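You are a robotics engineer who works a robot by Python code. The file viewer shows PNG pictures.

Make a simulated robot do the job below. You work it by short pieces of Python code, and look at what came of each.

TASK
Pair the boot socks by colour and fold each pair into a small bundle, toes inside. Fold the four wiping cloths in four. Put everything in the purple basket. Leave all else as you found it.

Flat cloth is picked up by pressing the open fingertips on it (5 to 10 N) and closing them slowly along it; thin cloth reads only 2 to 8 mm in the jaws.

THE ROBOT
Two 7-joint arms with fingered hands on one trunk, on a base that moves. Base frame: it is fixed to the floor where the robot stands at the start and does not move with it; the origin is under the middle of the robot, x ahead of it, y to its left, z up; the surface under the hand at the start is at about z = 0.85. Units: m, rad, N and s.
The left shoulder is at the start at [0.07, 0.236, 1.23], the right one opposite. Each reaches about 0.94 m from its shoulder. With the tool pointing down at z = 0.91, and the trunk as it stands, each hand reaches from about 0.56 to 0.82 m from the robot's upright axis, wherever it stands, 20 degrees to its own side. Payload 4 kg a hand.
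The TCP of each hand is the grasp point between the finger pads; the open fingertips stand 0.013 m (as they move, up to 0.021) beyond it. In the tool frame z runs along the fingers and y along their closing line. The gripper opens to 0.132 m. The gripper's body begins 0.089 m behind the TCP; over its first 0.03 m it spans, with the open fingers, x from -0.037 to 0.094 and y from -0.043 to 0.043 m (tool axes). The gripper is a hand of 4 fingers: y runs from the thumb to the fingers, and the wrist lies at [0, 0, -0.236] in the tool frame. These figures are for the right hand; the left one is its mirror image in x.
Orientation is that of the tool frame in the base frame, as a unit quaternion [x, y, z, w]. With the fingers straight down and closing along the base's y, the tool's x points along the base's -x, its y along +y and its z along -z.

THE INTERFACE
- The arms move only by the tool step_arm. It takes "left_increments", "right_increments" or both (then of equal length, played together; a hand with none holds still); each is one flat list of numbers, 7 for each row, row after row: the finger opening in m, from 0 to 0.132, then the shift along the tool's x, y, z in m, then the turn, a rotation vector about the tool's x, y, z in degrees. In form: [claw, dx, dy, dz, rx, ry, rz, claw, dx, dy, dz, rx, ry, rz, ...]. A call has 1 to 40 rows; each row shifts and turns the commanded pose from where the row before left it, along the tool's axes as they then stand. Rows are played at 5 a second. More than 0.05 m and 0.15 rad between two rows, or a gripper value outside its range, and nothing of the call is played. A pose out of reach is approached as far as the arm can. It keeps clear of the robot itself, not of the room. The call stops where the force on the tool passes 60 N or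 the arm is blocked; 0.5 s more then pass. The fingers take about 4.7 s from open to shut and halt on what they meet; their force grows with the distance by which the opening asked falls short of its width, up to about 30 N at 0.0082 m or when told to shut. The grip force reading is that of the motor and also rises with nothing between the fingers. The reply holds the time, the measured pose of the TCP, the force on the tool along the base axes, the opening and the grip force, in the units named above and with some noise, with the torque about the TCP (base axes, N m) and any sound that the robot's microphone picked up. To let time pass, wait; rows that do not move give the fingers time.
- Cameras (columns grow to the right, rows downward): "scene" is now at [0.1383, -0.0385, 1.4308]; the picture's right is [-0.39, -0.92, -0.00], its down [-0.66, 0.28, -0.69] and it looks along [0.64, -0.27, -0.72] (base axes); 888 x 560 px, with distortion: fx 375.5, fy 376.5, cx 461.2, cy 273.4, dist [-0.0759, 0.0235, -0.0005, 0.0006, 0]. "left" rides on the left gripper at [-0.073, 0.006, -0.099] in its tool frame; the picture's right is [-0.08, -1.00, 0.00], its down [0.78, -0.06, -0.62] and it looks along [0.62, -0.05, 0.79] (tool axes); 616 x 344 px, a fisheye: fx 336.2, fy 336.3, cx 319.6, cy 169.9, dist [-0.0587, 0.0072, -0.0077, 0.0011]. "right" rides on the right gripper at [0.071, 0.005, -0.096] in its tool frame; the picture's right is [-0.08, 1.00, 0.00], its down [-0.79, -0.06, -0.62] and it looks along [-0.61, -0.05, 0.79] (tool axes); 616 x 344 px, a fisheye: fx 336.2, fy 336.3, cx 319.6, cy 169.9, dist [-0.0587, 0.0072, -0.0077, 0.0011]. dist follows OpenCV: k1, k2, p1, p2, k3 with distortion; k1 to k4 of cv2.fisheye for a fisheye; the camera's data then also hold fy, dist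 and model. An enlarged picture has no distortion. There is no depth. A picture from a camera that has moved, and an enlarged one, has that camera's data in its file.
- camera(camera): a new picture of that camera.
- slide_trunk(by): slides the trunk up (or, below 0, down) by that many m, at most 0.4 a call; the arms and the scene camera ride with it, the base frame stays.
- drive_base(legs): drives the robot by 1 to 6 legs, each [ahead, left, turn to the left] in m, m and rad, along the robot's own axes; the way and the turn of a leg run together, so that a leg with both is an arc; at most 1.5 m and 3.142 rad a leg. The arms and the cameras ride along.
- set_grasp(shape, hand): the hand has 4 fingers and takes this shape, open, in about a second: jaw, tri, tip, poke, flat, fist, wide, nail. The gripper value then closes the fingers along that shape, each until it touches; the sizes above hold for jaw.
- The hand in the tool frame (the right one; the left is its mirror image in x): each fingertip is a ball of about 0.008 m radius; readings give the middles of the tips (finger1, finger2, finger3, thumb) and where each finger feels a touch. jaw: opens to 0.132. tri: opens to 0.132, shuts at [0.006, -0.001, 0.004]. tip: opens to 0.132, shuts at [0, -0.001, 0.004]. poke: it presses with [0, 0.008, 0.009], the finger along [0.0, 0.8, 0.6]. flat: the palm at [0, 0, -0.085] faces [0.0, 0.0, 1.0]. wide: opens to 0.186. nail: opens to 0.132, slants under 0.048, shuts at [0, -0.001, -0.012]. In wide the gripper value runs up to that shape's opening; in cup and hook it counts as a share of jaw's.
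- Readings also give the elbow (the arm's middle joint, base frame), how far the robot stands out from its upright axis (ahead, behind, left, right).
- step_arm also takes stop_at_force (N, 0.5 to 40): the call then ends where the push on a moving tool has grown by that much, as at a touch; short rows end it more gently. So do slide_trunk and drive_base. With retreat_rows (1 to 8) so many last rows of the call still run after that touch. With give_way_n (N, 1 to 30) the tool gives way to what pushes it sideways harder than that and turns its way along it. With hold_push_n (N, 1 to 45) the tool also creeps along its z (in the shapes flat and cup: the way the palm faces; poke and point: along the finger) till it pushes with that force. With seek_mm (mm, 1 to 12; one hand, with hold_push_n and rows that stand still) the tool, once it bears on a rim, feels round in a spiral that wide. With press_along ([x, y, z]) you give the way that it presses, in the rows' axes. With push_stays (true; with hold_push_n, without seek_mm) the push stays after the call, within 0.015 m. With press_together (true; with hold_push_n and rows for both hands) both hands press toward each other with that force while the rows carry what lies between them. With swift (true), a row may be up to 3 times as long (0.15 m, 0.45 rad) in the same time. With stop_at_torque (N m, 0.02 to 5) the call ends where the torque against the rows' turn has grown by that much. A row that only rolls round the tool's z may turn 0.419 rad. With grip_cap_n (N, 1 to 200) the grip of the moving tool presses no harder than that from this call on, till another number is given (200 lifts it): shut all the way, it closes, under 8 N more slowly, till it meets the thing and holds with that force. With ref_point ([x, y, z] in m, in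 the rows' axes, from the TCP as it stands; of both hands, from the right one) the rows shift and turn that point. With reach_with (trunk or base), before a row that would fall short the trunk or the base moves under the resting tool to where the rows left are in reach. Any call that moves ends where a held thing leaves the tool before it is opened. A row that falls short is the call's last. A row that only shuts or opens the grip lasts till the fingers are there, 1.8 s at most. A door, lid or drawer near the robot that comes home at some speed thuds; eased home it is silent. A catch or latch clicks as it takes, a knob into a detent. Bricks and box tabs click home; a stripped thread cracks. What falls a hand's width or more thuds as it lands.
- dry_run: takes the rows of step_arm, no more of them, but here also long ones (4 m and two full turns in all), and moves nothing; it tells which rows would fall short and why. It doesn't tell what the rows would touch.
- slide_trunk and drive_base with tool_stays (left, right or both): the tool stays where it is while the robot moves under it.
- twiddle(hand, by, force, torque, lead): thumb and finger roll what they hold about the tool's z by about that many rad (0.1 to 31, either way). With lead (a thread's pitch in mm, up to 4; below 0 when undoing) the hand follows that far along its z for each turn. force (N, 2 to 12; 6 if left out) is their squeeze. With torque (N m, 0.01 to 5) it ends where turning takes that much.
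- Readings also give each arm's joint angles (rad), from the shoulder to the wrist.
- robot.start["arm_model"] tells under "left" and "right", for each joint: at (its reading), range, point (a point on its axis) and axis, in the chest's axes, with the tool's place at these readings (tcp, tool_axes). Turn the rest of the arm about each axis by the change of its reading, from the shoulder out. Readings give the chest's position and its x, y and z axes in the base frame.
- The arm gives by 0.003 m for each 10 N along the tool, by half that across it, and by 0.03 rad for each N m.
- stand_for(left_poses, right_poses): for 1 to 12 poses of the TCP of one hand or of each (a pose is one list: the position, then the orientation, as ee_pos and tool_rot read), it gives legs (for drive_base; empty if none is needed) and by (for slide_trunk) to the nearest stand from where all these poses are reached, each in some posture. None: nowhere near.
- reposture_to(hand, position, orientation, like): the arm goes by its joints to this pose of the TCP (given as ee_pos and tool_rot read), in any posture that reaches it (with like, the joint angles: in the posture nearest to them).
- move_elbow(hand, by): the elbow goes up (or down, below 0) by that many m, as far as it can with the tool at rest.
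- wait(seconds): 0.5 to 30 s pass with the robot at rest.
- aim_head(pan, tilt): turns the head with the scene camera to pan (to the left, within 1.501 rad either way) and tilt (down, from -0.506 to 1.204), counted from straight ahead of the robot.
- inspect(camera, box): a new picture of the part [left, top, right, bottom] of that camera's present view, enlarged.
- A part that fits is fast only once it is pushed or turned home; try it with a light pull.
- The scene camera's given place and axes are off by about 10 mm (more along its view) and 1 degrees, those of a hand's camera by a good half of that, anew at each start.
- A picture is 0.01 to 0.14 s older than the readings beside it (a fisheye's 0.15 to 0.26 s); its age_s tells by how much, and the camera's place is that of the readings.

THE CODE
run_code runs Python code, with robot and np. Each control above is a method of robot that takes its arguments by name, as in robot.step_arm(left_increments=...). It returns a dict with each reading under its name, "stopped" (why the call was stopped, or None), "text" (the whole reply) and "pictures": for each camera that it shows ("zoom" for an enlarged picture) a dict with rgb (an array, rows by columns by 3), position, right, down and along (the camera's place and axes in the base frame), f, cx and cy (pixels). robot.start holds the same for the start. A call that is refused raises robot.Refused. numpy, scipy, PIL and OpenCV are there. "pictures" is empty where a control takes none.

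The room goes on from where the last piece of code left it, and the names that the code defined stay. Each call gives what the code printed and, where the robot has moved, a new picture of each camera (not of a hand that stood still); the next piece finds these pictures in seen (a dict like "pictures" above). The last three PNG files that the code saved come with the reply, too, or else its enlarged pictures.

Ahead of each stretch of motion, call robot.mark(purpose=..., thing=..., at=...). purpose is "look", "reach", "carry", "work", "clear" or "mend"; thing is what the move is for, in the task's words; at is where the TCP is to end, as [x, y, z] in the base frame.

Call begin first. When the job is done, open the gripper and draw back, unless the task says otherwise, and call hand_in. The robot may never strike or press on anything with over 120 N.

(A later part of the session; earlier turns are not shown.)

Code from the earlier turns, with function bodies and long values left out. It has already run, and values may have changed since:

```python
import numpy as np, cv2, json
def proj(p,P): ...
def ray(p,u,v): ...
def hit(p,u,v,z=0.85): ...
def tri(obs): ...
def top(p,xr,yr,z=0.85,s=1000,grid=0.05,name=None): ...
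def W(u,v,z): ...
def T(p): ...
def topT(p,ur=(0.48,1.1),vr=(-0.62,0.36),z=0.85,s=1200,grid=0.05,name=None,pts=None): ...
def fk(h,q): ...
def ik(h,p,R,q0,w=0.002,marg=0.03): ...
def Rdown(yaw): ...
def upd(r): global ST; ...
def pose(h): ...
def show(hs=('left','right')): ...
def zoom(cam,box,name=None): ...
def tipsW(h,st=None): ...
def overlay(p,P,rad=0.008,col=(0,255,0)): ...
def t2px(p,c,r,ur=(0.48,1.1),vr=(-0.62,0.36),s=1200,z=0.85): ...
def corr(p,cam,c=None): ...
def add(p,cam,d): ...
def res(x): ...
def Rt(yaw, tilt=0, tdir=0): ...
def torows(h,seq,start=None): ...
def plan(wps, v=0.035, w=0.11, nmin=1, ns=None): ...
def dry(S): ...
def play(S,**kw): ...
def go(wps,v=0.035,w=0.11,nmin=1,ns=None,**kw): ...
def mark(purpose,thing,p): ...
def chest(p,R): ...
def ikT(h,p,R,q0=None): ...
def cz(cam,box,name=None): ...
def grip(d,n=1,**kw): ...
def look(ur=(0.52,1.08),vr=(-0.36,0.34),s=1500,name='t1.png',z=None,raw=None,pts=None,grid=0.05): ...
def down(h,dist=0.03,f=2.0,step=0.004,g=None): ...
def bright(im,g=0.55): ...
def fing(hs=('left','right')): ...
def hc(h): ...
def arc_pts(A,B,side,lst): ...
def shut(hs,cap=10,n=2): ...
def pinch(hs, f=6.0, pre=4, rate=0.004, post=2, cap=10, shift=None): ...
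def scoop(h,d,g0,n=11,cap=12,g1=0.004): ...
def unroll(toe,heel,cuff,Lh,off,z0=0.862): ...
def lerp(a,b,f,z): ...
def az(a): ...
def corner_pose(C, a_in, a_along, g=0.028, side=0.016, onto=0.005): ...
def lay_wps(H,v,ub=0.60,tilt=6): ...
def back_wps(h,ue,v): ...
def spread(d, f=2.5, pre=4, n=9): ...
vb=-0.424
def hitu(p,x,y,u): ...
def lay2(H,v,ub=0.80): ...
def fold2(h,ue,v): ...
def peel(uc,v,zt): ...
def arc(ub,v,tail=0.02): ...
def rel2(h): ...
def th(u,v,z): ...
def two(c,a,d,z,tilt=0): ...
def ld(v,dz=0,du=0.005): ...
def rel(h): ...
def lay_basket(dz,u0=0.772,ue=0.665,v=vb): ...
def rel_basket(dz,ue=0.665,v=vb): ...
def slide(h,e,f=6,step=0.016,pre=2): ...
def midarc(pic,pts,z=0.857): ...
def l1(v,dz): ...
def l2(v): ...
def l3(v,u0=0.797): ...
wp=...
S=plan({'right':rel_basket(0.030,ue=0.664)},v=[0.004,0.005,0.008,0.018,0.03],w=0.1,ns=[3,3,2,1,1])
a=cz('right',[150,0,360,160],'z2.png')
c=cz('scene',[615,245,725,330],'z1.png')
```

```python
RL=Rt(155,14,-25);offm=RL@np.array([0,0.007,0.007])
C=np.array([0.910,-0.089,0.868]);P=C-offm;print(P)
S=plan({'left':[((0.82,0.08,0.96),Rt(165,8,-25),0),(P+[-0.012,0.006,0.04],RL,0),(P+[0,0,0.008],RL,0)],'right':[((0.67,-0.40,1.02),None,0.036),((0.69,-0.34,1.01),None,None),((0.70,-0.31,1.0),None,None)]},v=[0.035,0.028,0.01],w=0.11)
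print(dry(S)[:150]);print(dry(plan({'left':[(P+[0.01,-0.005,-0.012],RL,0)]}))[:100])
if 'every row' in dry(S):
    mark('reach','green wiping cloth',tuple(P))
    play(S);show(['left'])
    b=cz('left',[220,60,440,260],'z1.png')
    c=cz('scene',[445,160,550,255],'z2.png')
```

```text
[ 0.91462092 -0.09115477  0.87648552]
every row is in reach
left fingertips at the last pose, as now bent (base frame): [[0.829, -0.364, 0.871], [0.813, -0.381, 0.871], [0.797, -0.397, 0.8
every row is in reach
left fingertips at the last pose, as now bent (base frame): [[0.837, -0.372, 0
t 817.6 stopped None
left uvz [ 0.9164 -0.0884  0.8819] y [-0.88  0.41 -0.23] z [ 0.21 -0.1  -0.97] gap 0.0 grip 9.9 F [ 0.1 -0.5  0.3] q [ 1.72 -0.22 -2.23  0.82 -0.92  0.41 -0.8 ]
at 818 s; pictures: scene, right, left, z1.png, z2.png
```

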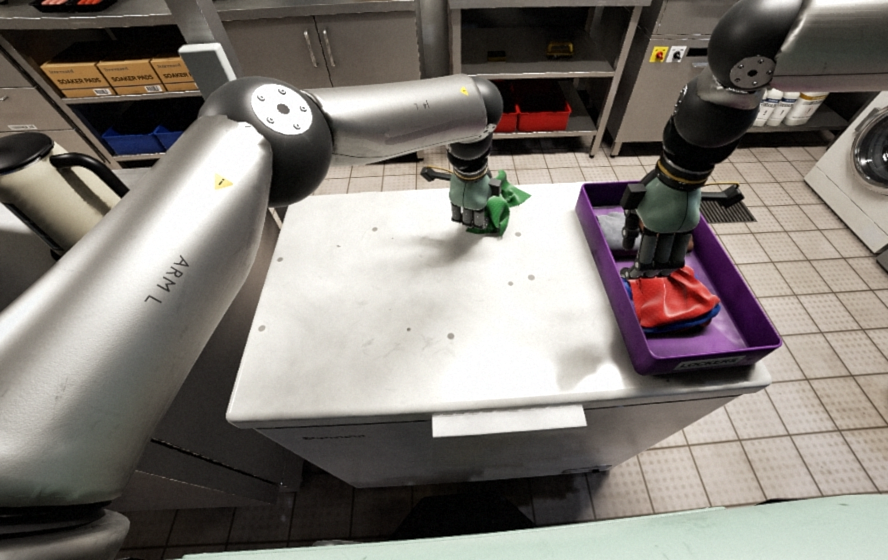

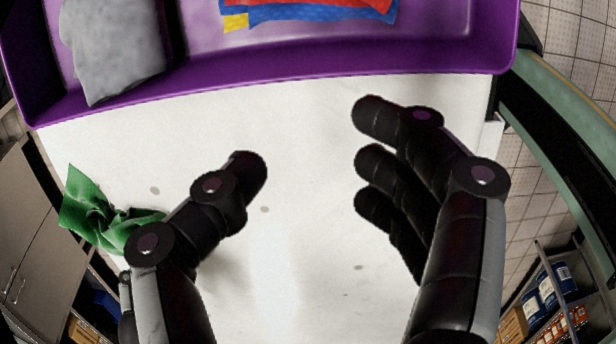

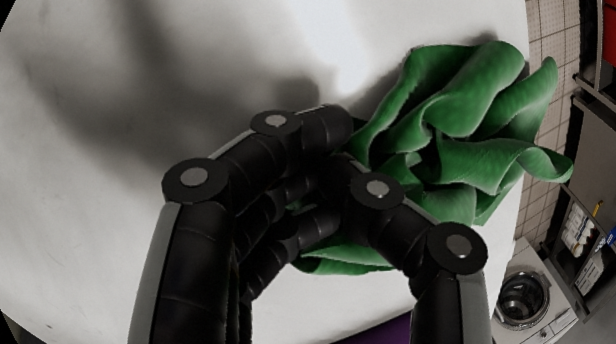

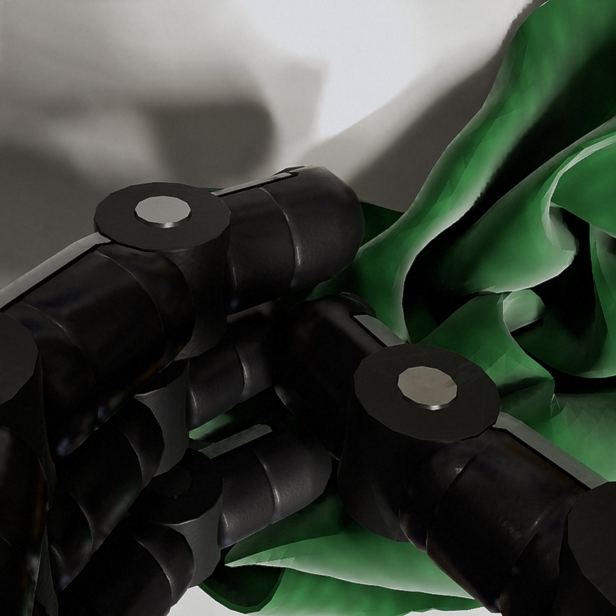

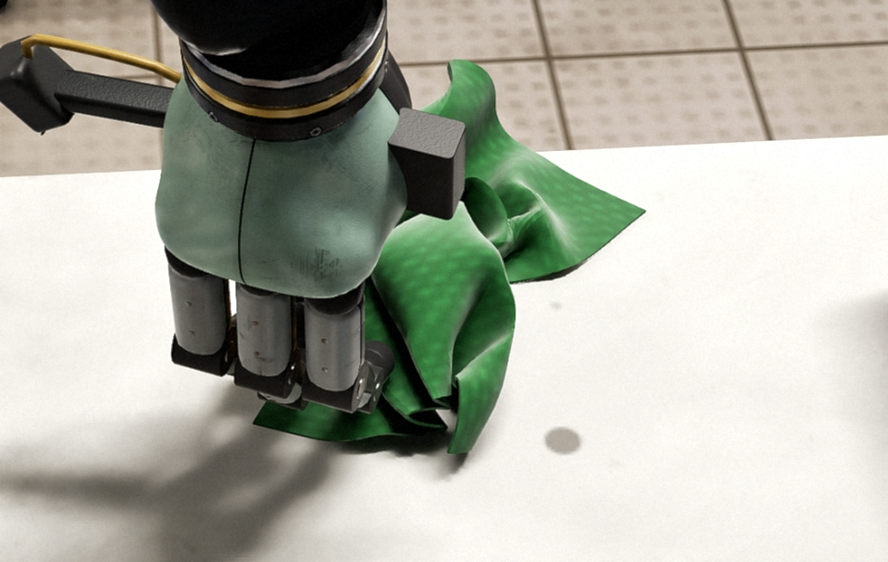

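```python
p,R=pose('left');print(dry(plan({'left':[((0.65,0.14,0.866),R,0)]}))[:60])
mark('work','green wiping cloth',(0.65,0.14,0.867))
go({'left':[((0.914,-0.088,0.873),None,0)]},v=0.006)
slide('left',(0.65,0.14),pre=4,step=0.015);show(['left'])
Z=look(ur=(0.58,1.0),vr=(-0.22,0.24),s=1700,raw='z1.png',z=0.856)
```

```text
every row is in reach
left fingertips at the last pose, as n
t 825.2 stopped None
left uvz [0.6495 0.1395 0.8683] y [-0.88  0.41 -0.24] z [ 0.22 -0.1  -0.97] gap 0.0 grip 9.7 F [ 1.3 -1.5  6.8] q [ 1.92  0.7  -2.22  2.3  -0.96 -0.29 -0.53]
at 825 s; pictures: scene, left, z1.png, t1.png
```

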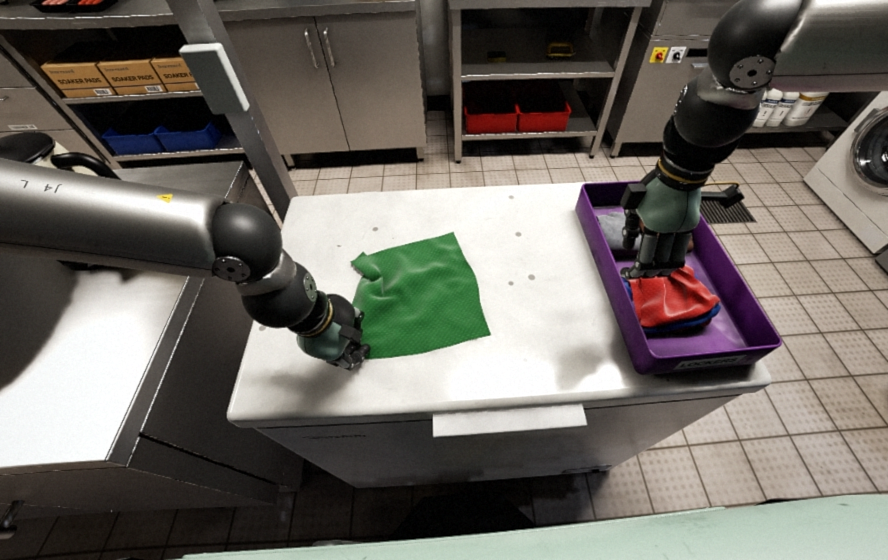

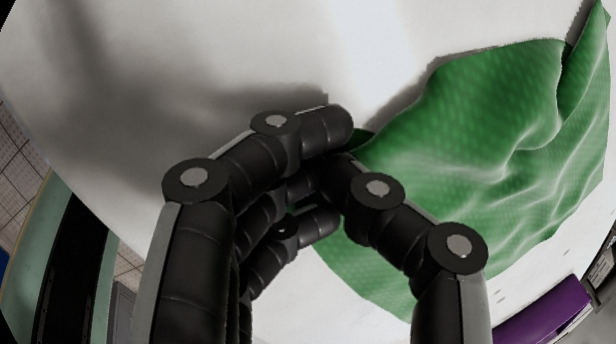

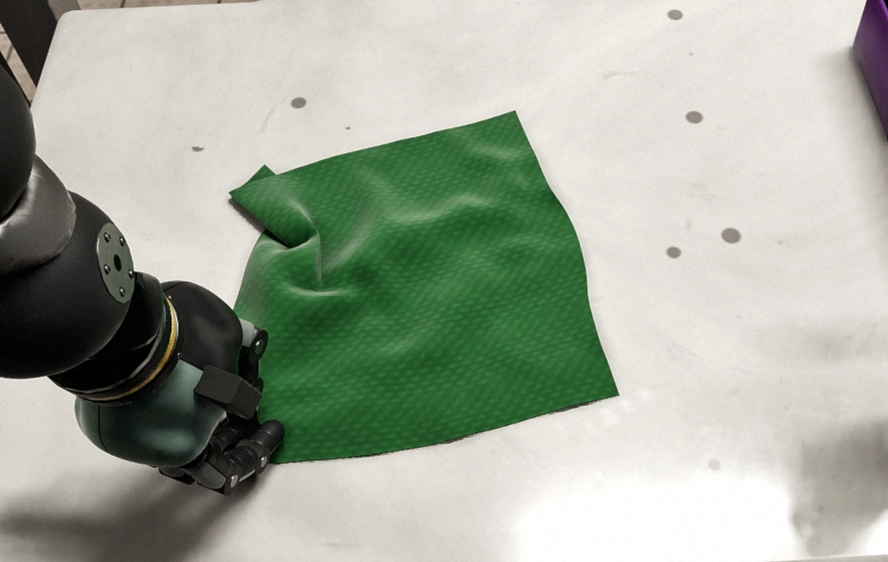

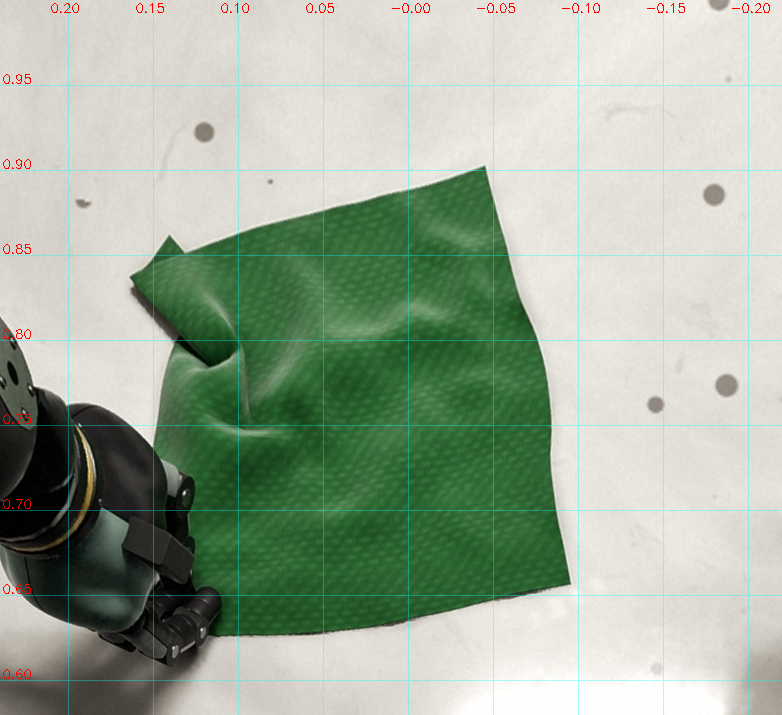

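```python
g=0.036;Rq=Rt(186,1.5,186)
PL=np.array([0.745,0.129]);PR=np.array([0.769,-0.061])
mark('reach','green wiping cloth',(*PR,0.868))
p,R=pose('left')
S=plan({'left':[(p+[0,0,0.018],R,0),((0.70,0.135,0.92),Rt(175,5,-25),g),((*PL,0.90),Rq,g),((*PL,0.876),Rq,g)],
        'right':[((0.71,-0.28,0.995),None,g),((0.745,-0.15,0.95),Rt(184),g),((*PR,0.90),Rq,g),((*PR,0.876),Rq,g)]},v=[0.01,0.028,0.022,0.008],w=0.11)
print(dry(S)[:30]);play(S);show()
Lp=hc('left');Rp=hc('right')
Z=look(ur=(0.60,0.94),vr=(-0.16,0.24),s=2000,raw='z1.png',z=0.856)
```

```text
every row is in reach
left fin
t 829.6 stopped None
left uvz [0.7453 0.1287 0.8734] y [-0.99 -0.1   0.03] z [-0.03 -0.   -1.  ] gap 0.0363 grip 0.0 F [ 0.1 -0.4  0.6] q [ 1.83  0.46 -2.1   1.73 -1.14  0.19 -0.24]
right uvz [ 0.7693 -0.062   0.8742] y [-0.99 -0.1   0.03] z [-0.03 -0.01 -1.  ] gap 0.0348 grip 0.1 F [ 0.1  0.1 -0.5] q [ 1.87  0.13 -2.18  1.52 -1.03  0.34 -0.29]
at 830 s; pictures: scene, right, left, z1.png, t1.png
```

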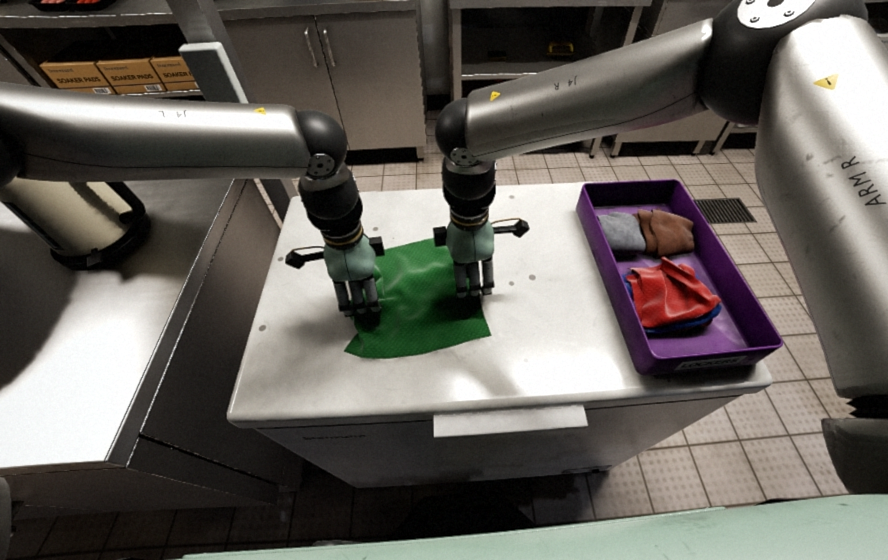

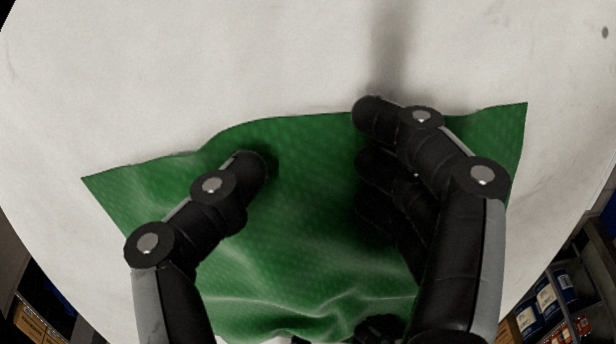

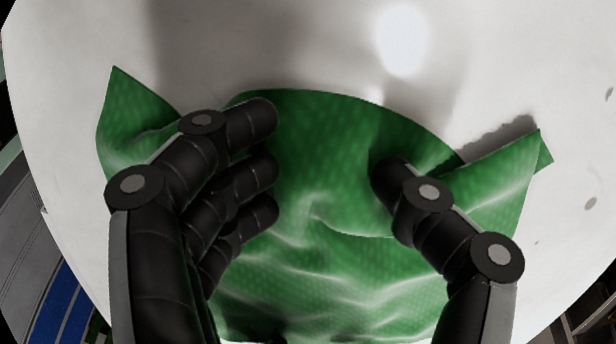

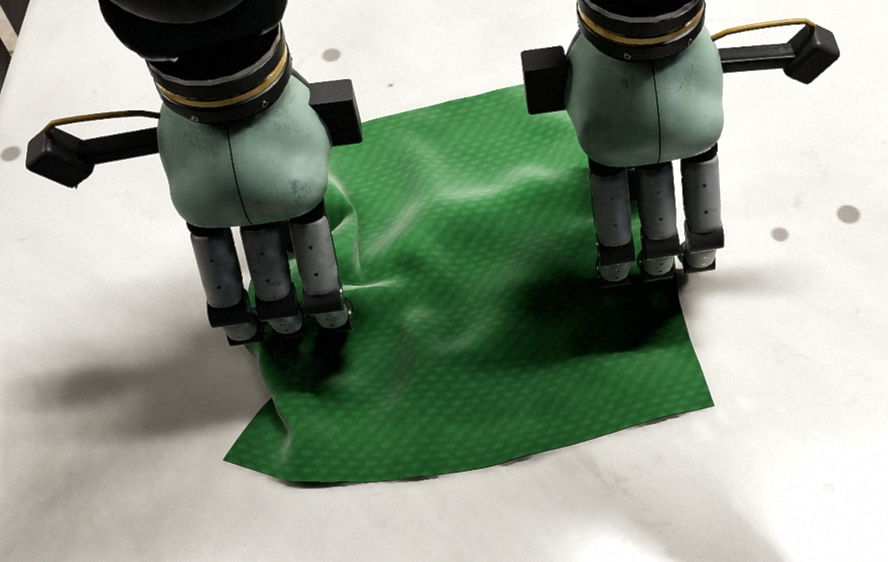

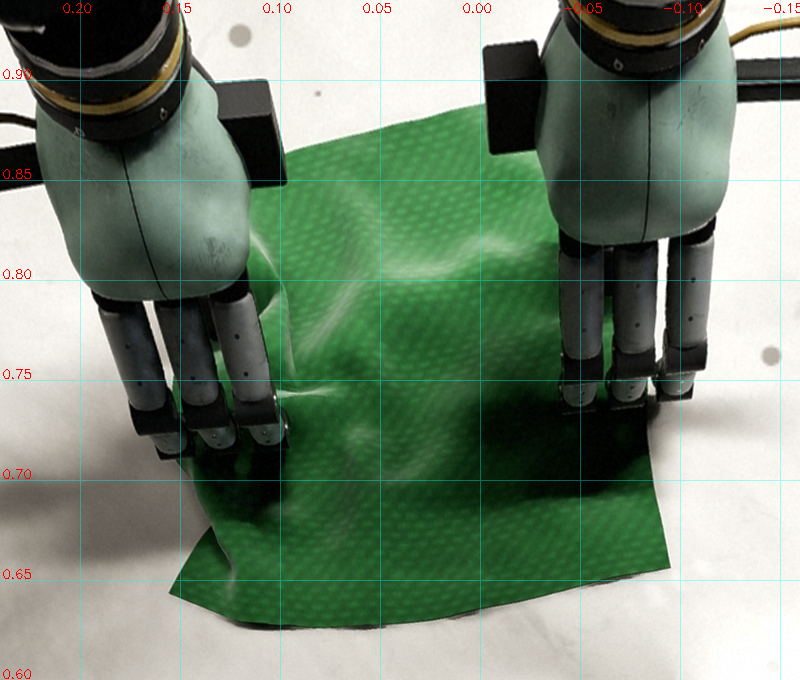

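```python
mR=midarc(Rp,[(527,102),(470,114),(350,112),(260,118),(200,150),(82,178)])
eL=T(hit(Lp,305,90,0.858));print(eL.round(3),T(hit(Lp,113,66,0.856)).round(3),T(hit(Lp,100,150,0.856)).round(3))
PL=np.array([0.738,min(eL[1]-0.021,0.137)]);PR=np.array([mR[0]-0.012,mR[1]+0.0195]);print(PL,PR)
go({'left':[((*PL,0.872),Rq,g)],'right':[((*PR,0.872),Rq,g)]},v=0.005)
mark('work','green wiping cloth',(0.79,-0.11,1.03))
pinch(['left','right'],f=6.5,pre=4,cap=10);show();fing()
pl,_=pose('left');pr,_=pose('right');dd=np.linalg.norm(pl-pr);print(dd)
S=plan({'left':[(pl+[0,0,0.022],None,0),(pl+[0.004,0.003,0.10],Rt(185),0),((0.79,0.102,1.035),Rt(180),0)],'right':[(pr+[0,0,0.022],None,0),(pr+[0,-0.003,0.10],Rt(185),0),((0.79,0.102-max(dd+0.008,0.208),1.035),Rt(180),0)]},v=[0.007,0.018,0.018])
play(S);show()
Z=cz('scene',[330,150,580,330],'z1.png')
```

```text
[[0.665, -0.094], [0.697, -0.084], [0.753, -0.081], [0.791, -0.078], [0.82, -0.061], [0.903, -0.043]] 0.246 [ 0.7863 -0.0781]
[0.732 0.156 0.858] [0.646 0.157 0.856] [0.628 0.109 0.856]
[0.738    0.135298] [ 0.77427072 -0.05861433]
t 836.3 stopped None
left uvz [0.7368 0.1349 0.8657] y [-0.99 -0.1   0.03] z [-0.03 -0.   -1.  ] gap 0.006 grip 9.7 F [-0.1 -0.8  5.7] q [ 1.82  0.48 -2.1   1.75 -1.14  0.17 -0.24]
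right uvz [ 0.7738 -0.0588  0.8653] y [-0.99 -0.11  0.03] z [-0.03  0.   -1.  ] gap 0.0066 grip 10.3 F [-0.9 -0.   7.3] q [ 1.84  0.12 -2.18  1.48 -1.02  0.34 -0.3 ]
left tips [[-22.6, 6.0, 2.4], [-0.5, 10.5, 4.5], [22.9, 6.2, 4.1], [-0.2, -7.5, 1.5]] gap 0.006 grip 9.7
right tips [[22.9, 6.3, 2.6], [-0.2, 10.9, 4.2], [-22.5, 5.7, 3.6], [0.1, -7.4, 1.3]] gap 0.0066 grip 10.3
0.19726413764290757
t 840.2 stopped None
left uvz [0.7909 0.1014 1.0332] y [-1. -0. -0.] z [ 0.   -0.01 -1.  ] gap 0.0015 grip 10.0 F [ 0.3 -0.8  0.6] q [ 2.12  0.35 -2.07  1.58 -1.27  0.51 -0.4 ]
right uvz [ 0.7904 -0.1066  1.0312] y [-1.   -0.    0.01] z [-0.01 -0.   -1.  ] gap 0.0 grip 10.4 F [-0.1  1.1 -0.9] q [ 2.14  0.26 -2.11  1.55 -1.21  0.56 -0.32]
at 841 s; pictures: scene, right, left, z1.png
```

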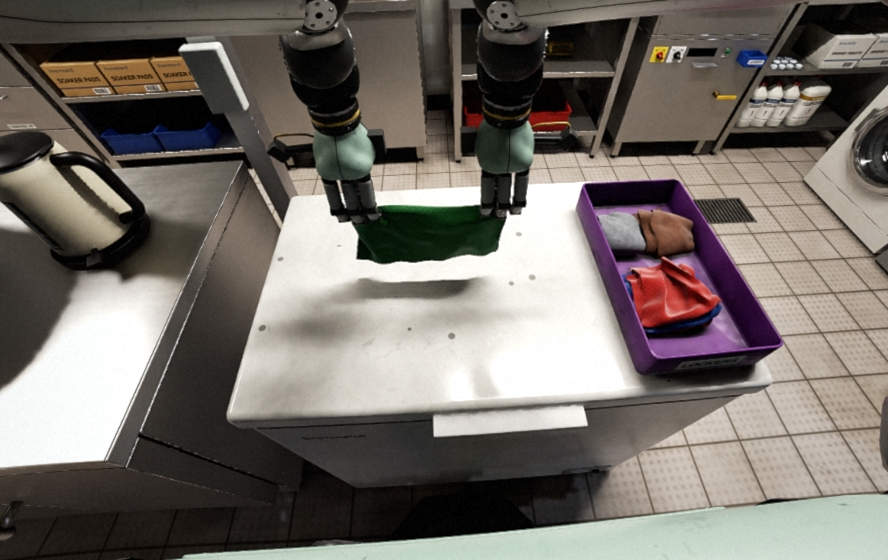

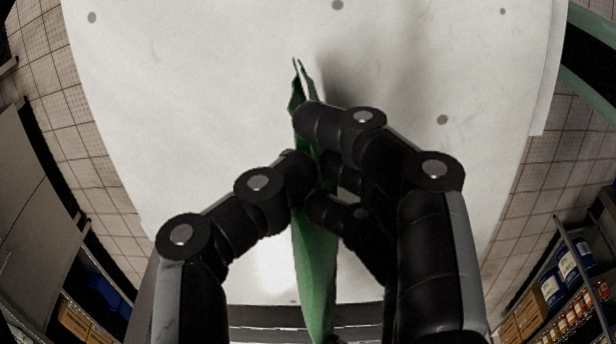

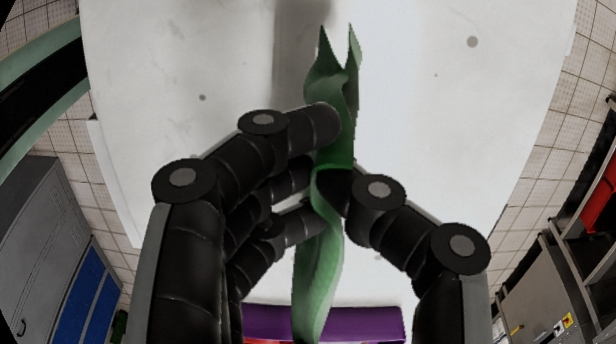

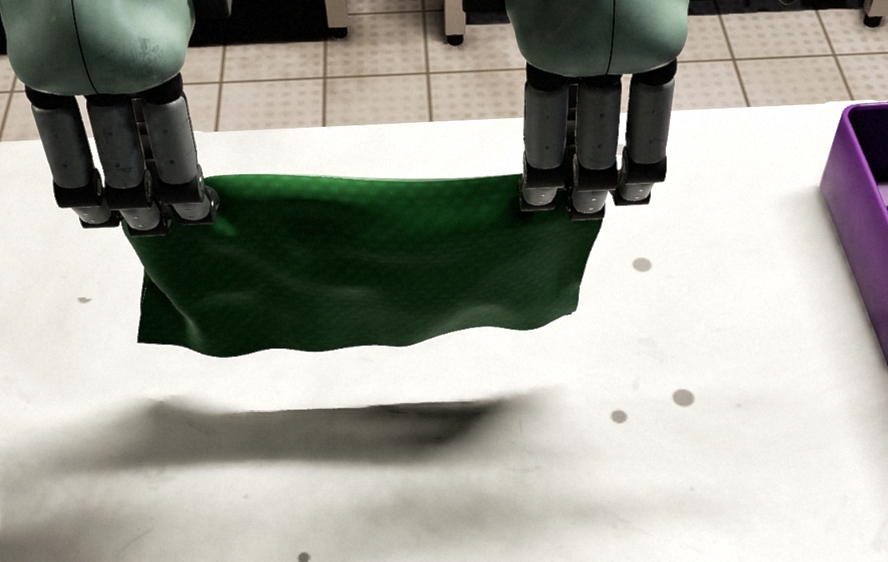

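```python
def l4(v,u0=0.79): return [((u0-0.002,v,0.995),Rt(180,2,0),0),((u0-0.028,v,0.971),Rt(180,6,0),0),((u0-0.066,v,0.938),Rt(180,12,0),0),((u0-0.108,v,0.898),Rt(180,20,0),0),((u0-0.138,v,0.878),Rt(180,24,0),0)]
S=plan({'left':l4(0.101),'right':l4(-0.106)},v=0.014,w=0.08);print(dry(S)[:30]);play(S);show()
def rel3(h):
    p,_=pose(h);u,v=p[0],p[1]
    return [((u-0.004,v,0.878),Rt(180,21,0),0.022),((u-0.016,v,0.877),Rt(180,16,0),0.024),((u-0.034,v,0.882),Rt(180,12,0),0.03),((u-0.037,v,0.915),Rt(180,12,0),0.045)]
mark('clear','green wiping cloth',(0.615,-0.106,0.915))
S=plan({'left':rel3('left')+[((0.66,0.18,0.97),Rt(180,8,0),0.06),((0.70,0.26,1.0),Rt(180,0,0),0.08)],
        'right':rel3('right')+[((0.65,-0.125,0.96),Rt(155,8,0),0.05),((0.69,-0.15,0.975),Rt(125,0,0),0.05)]},v=[0.004,0.005,0.009,0.018,0.035,0.035],w=0.12,ns=[3,2,1,1,1,1])
print(dry(S)[:60])
if 'every row' in dry(S):
    play(S);show()
    Z=look(ur=(0.56,0.86),vr=(-0.22,0.2),s=2200,raw='z1.png')
```

```text
every row is in reach
left fin
t 846.2 stopped None
left uvz [0.6516 0.1019 0.878 ] y [-0.91 -0.   -0.4 ] z [ 0.4   0.01 -0.91] gap 0.0015 grip 10.3 F [ 0.3 -0.6  0.6] q [ 1.89  0.38 -2.17  2.36 -1.16 -0.5   0.32]
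right uvz [ 0.6529 -0.1057  0.8784] y [-0.91  0.   -0.41] z [ 0.41  0.01 -0.91] gap 0.0 grip 10.1 F [-0.2  0.6 -0.5] q [ 1.92  0.24 -2.18  2.32 -1.13 -0.47  0.44]
every row is in reach
left fingertips at the last pose, as n
t 850.4 stopped None
left uvz [0.6996 0.2609 1.0001] y [-1.    0.01  0.  ] z [-0. -0. -1.] gap 0.0792 grip 0.1 F [ 0.2 -0.8  0.7] q [ 2.24  0.85 -2.19  2.01 -1.3   0.34 -0.51]
right uvz [ 0.6895 -0.1488  0.9755] y [-0.58  0.82 -0.01] z [ 0. -0. -1.] gap 0.0495 grip 0.0 F [-0.   0.1 -0.5] q [ 2.09  0.51 -2.04  2.03 -1.2   0.3   0.87]
at 850 s; pictures: scene, right, left, z1.png, t1.png
```

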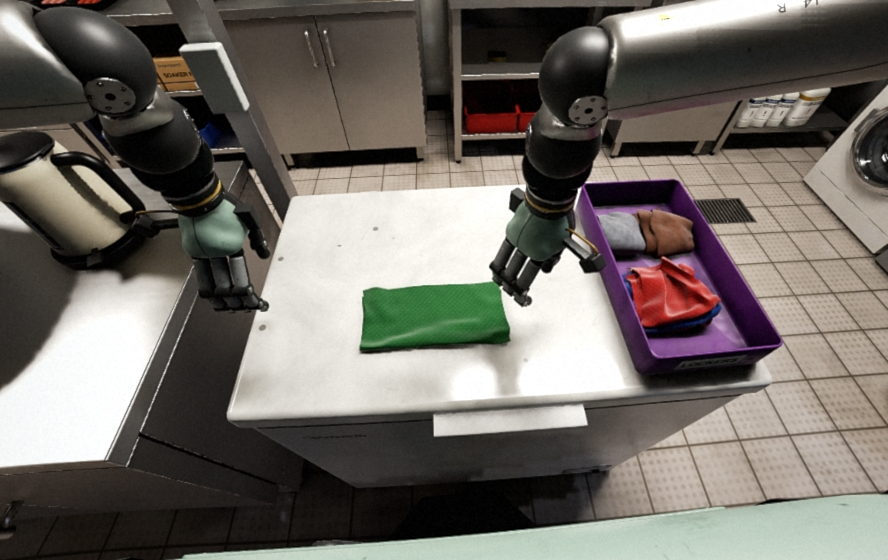

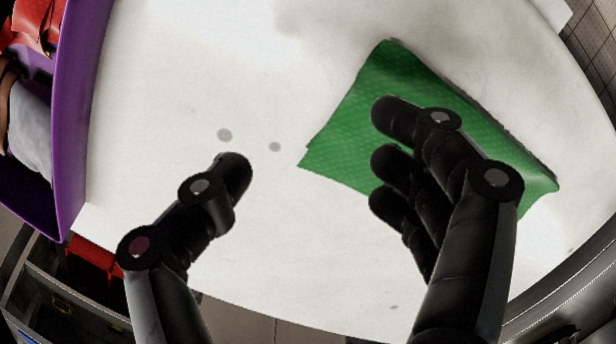

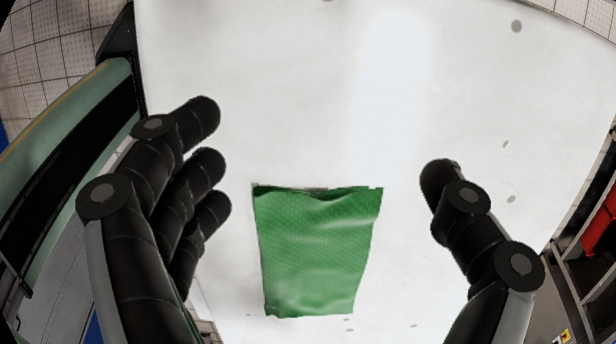

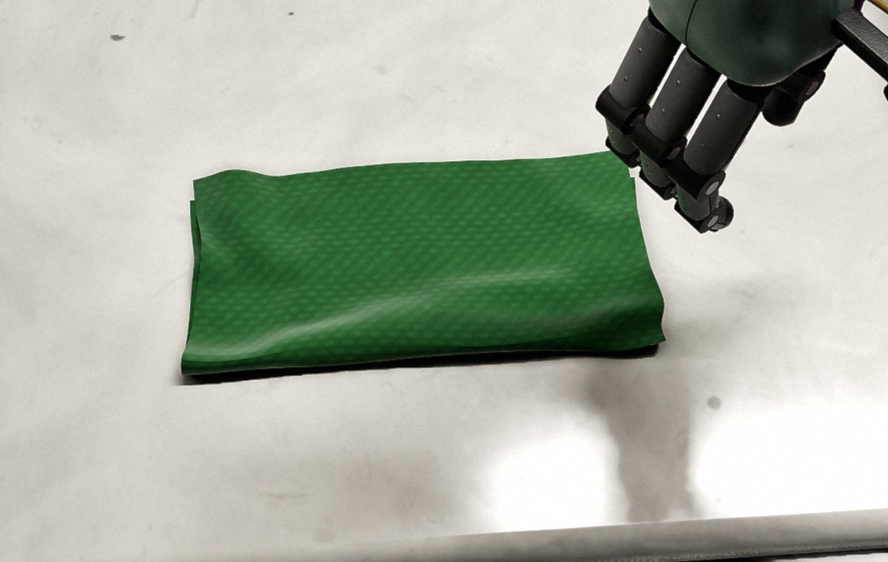

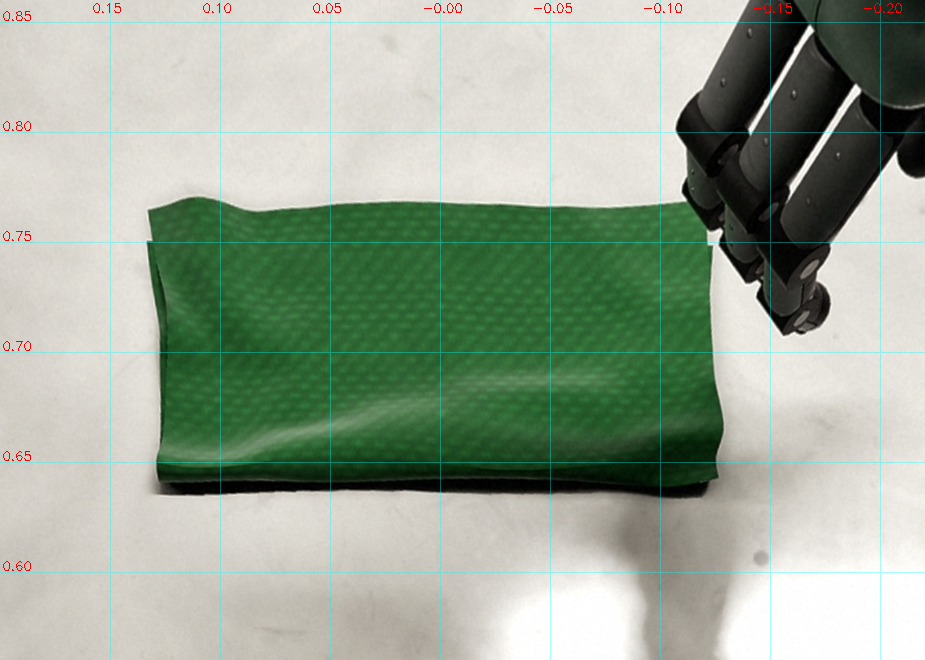

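```python
P=(0.706,0.001,0.878)
mark('reach','green wiping cloth',P)
Rq=Rt(90,1.5,90)
S=plan({'right':[((0.704,-0.032,0.93),Rt(95),0.05),((P[0],P[1],0.896),Rq,0.05),(P,Rq,0.05)]},v=[0.03,0.02,0.008],w=0.125)
print(dry(S)[:30])
play(S)
mark('work','green wiping cloth',(P[0],P[1],0.868))
pinch(['right'],f=7,pre=5,cap=10);show(['right']);fing(['right'])
Z=cz('scene',[340,240,560,380],'z1.png')
```

```text
every row is in reach
right fi
t 858.7 stopped None
right uvz [0.7065 0.0028 0.8653] y [0.   1.   0.03] z [ 0.01  0.03 -1.  ] gap 0.0102 grip 9.6 F [-0.8  0.7  9. ] q [ 1.76  0.1  -1.99  1.66 -1.13  0.15  1.56]
right tips [[23.2, 10.3, 4.0], [-0.6, 13.8, 4.5], [-23.2, 11.5, 2.9], [-0.4, -8.3, 1.4]] gap 0.0102 grip 9.6
at 859 s; pictures: scene, right, z1.png
```

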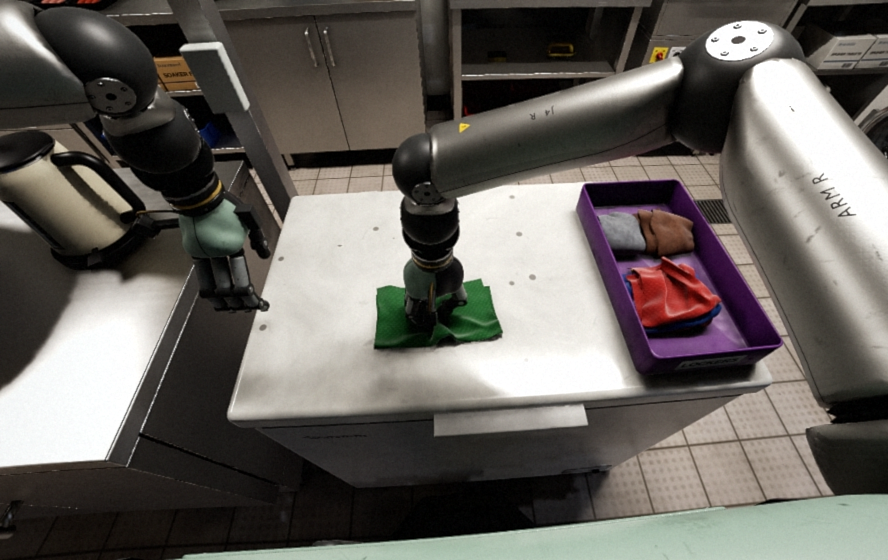

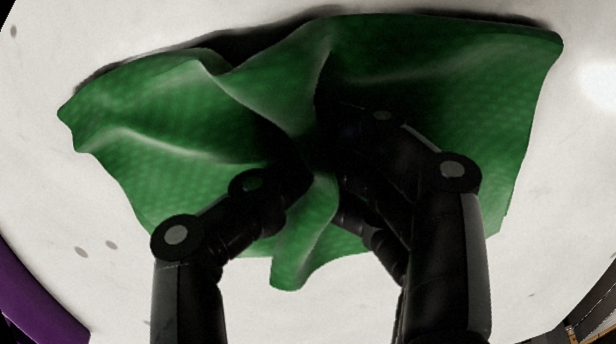

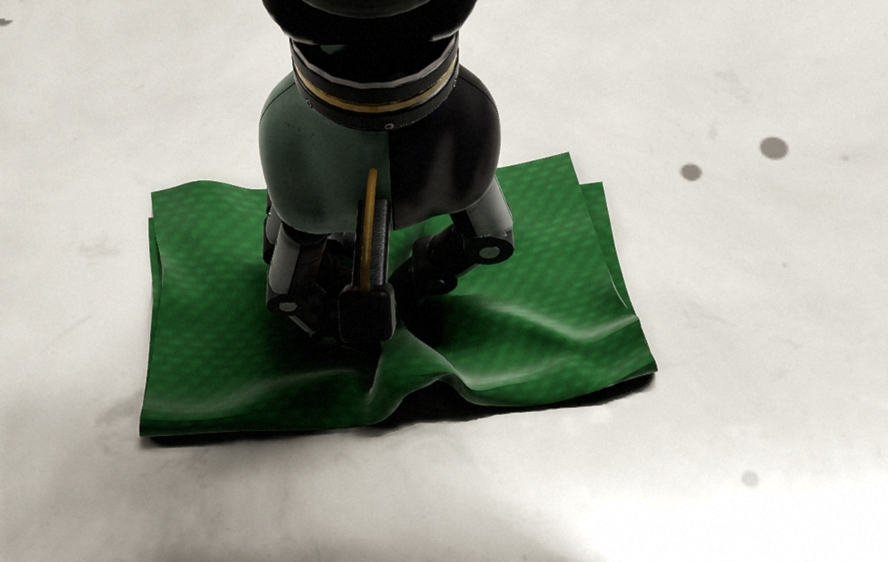

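```python
mark('carry','green wiping cloth',(0.695,vb,0.922))
p,_=pose('right')
S=plan({'right':[((p[0],p[1],0.886),Rq,0),((p[0],p[1],0.985),Rt(90),0),((0.715,-0.06,1.05),Rt(116),0),((0.76,-0.22,1.09),Rt(150),0),((0.797,-0.39,1.09),Rt(178),0),((0.80,vb,1.055),Rt(180,6,0),0)]},v=[0.008,0.02,0.027,0.035,0.03,0.016],w=0.11)
print(len(S['right']),dry(S)[:30])
play(S);show(['right'])
Z=cz('scene',[570,130,800,350],'z1.png')
a=cz('right',[200,0,410,180],'z2.png')
```

```text
26 every row is in reach
right fi
t 864.5 stopped None
right uvz [ 0.8004 -0.4258  1.0512] y [-0.99  0.   -0.1 ] z [ 0.1  -0.   -0.99] gap 0.0027 grip 10.3 F [-0.1  0.2 -0.8] q [ 2.37  0.83 -2.44  1.57 -1.25  0.44 -0.95]
at 865 s; pictures: scene, right, z1.png, z2.png
```

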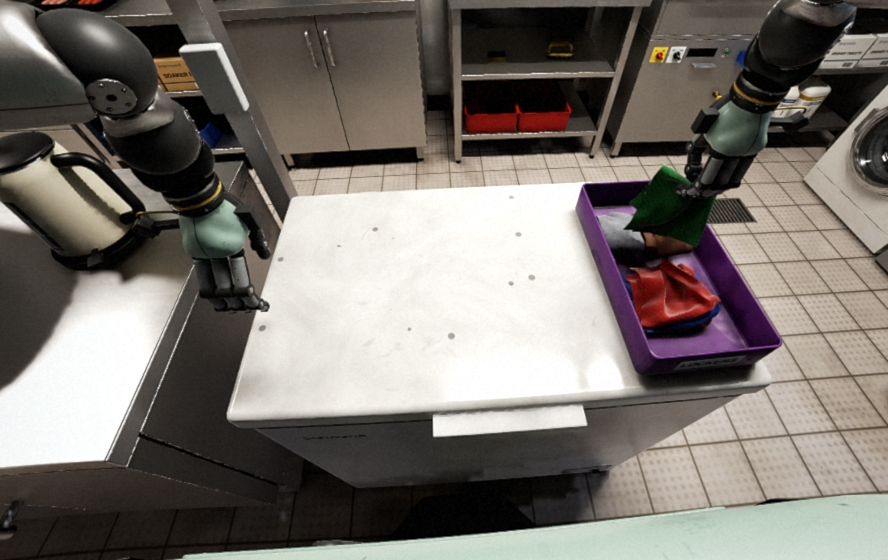

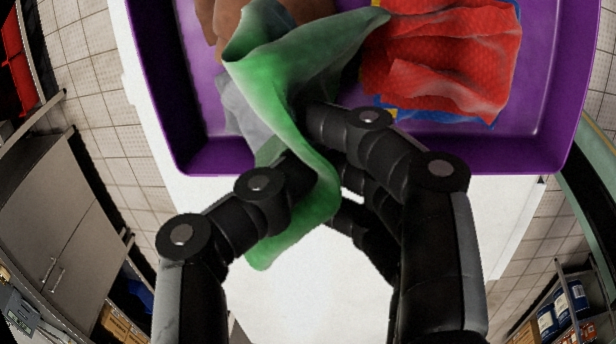

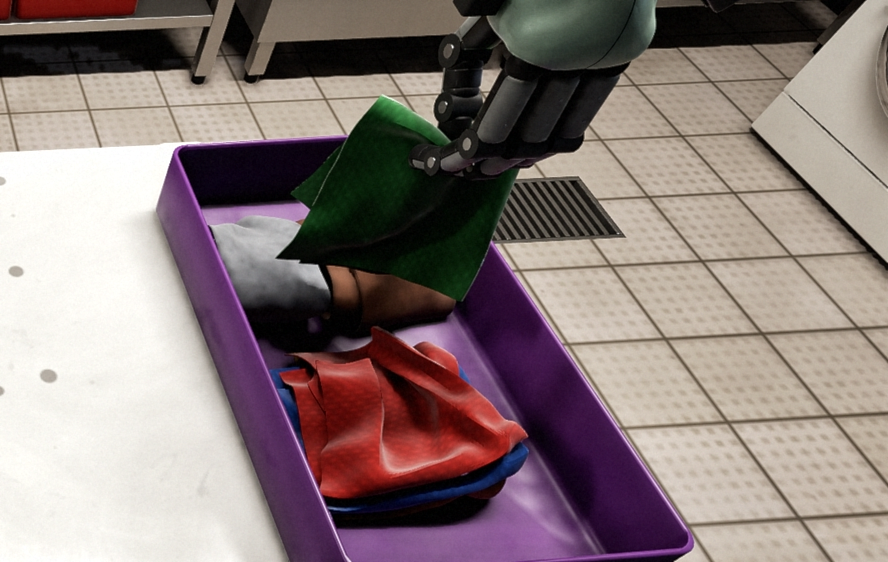

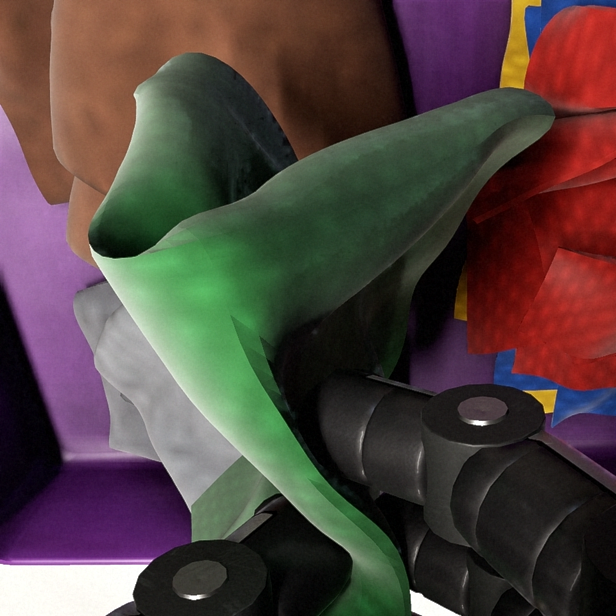

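```python
wp=[((0.812,vb,1.04),Rt(180,18,0),0),((0.812,vb,1.012),Rt(180,28,0),0),((0.783,vb,0.996),Rt(180,28,0),0),((0.751,vb,0.968),Rt(180,26,0),0),((0.718,vb,0.94),Rt(180,24,0),0),((0.692,vb,0.924),Rt(180,22,0),0)]
S=plan({'right':wp},v=0.014,w=0.1);print(dry(S)[:30]);play(S);show(['right'])
a=cz('right',[120,0,400,300],'z2.png')
Z=cz('scene',[570,170,800,390],'z1.png')
```

```text
every row is in reach
right fi
t 868.4 stopped None
right uvz [ 0.692  -0.4244  0.9239] y [-0.93  0.   -0.37] z [ 0.37  0.   -0.93] gap 0.0012 grip 9.8 F [ 0.   0.2 -0.7] q [ 2.05  1.48 -2.13  2.21 -1.18 -0.26 -0.89]
at 868 s; pictures: scene, right, z2.png, z1.png
```

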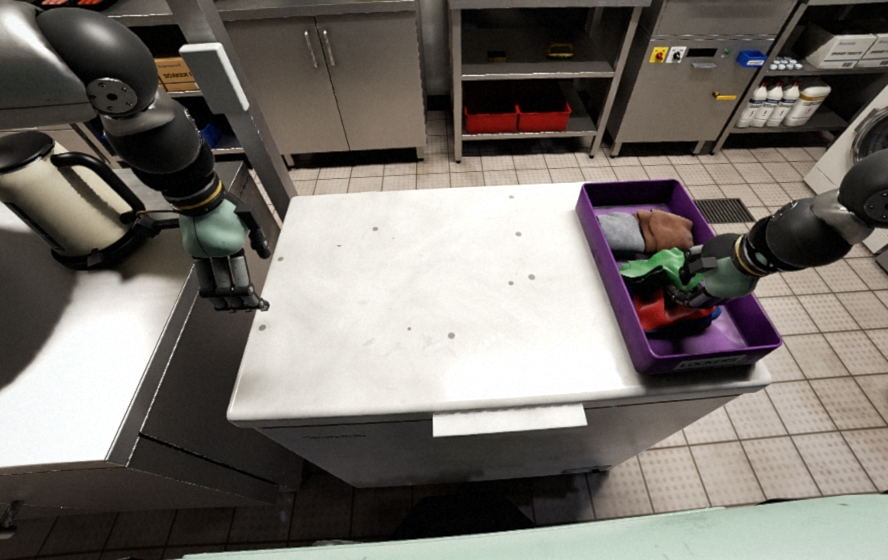

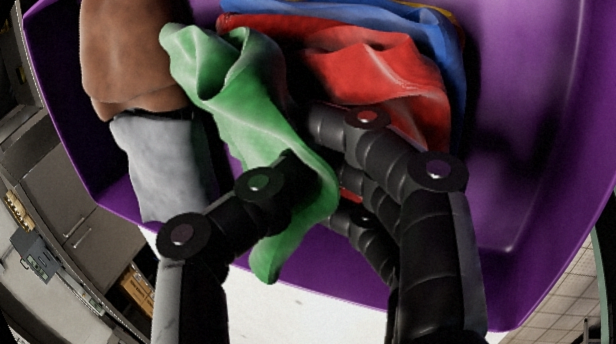

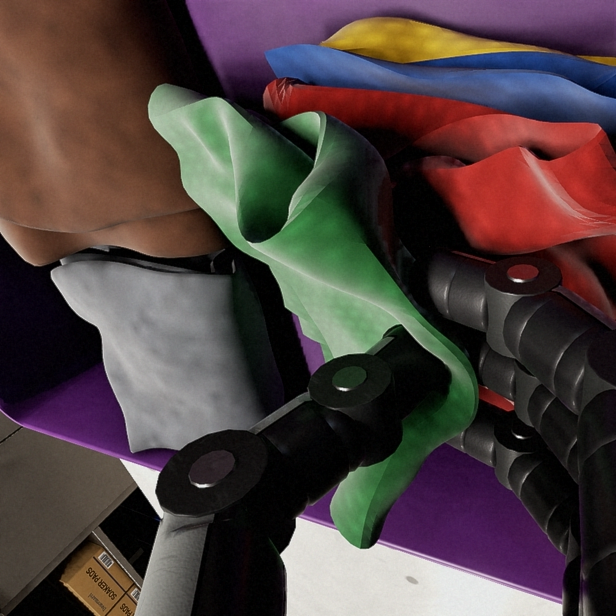

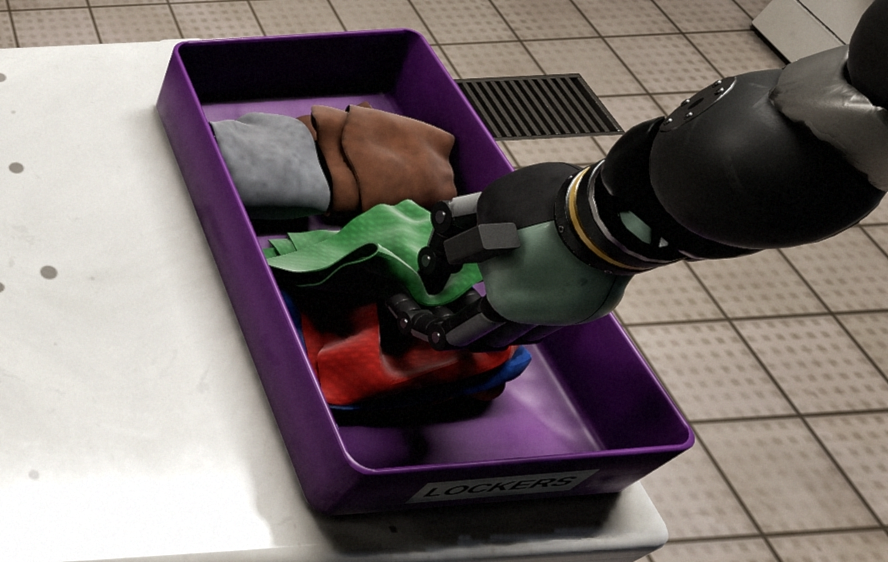

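```python
mark('clear','green wiping cloth',(0.66,-0.434,1.04))
S=plan({'right':[((0.676,vb,0.927),Rt(180,22,0),0)]+rel_basket(0.040,ue=0.676)},v=[0.007,0.004,0.005,0.008,0.018,0.03],w=0.1,ns=[2,3,3,2,1,1]);print(dry(S)[:30]);play(S);show(['right'])
Z=cz('scene',[590,200,760,350],'z1.png')
a=cz('right',[120,0,400,200],'z2.png');topT(a,(0.58,0.85),(-0.54,-0.31),0.905,2400,name='t2.png')
```

```text
every row is in reach
right fi
t 871.9 stopped None
right uvz [ 0.6591 -0.4341  1.0402] y [-1. -0. -0.] z [ 0.  0. -1.] gap 0.0339 grip 0.0 F [ 0.2  0.3 -0.4] q [ 2.63  1.13 -2.51  2.   -1.46  0.38 -0.87]
at 872 s; pictures: scene, right, z1.png, z2.png, t2.png
```

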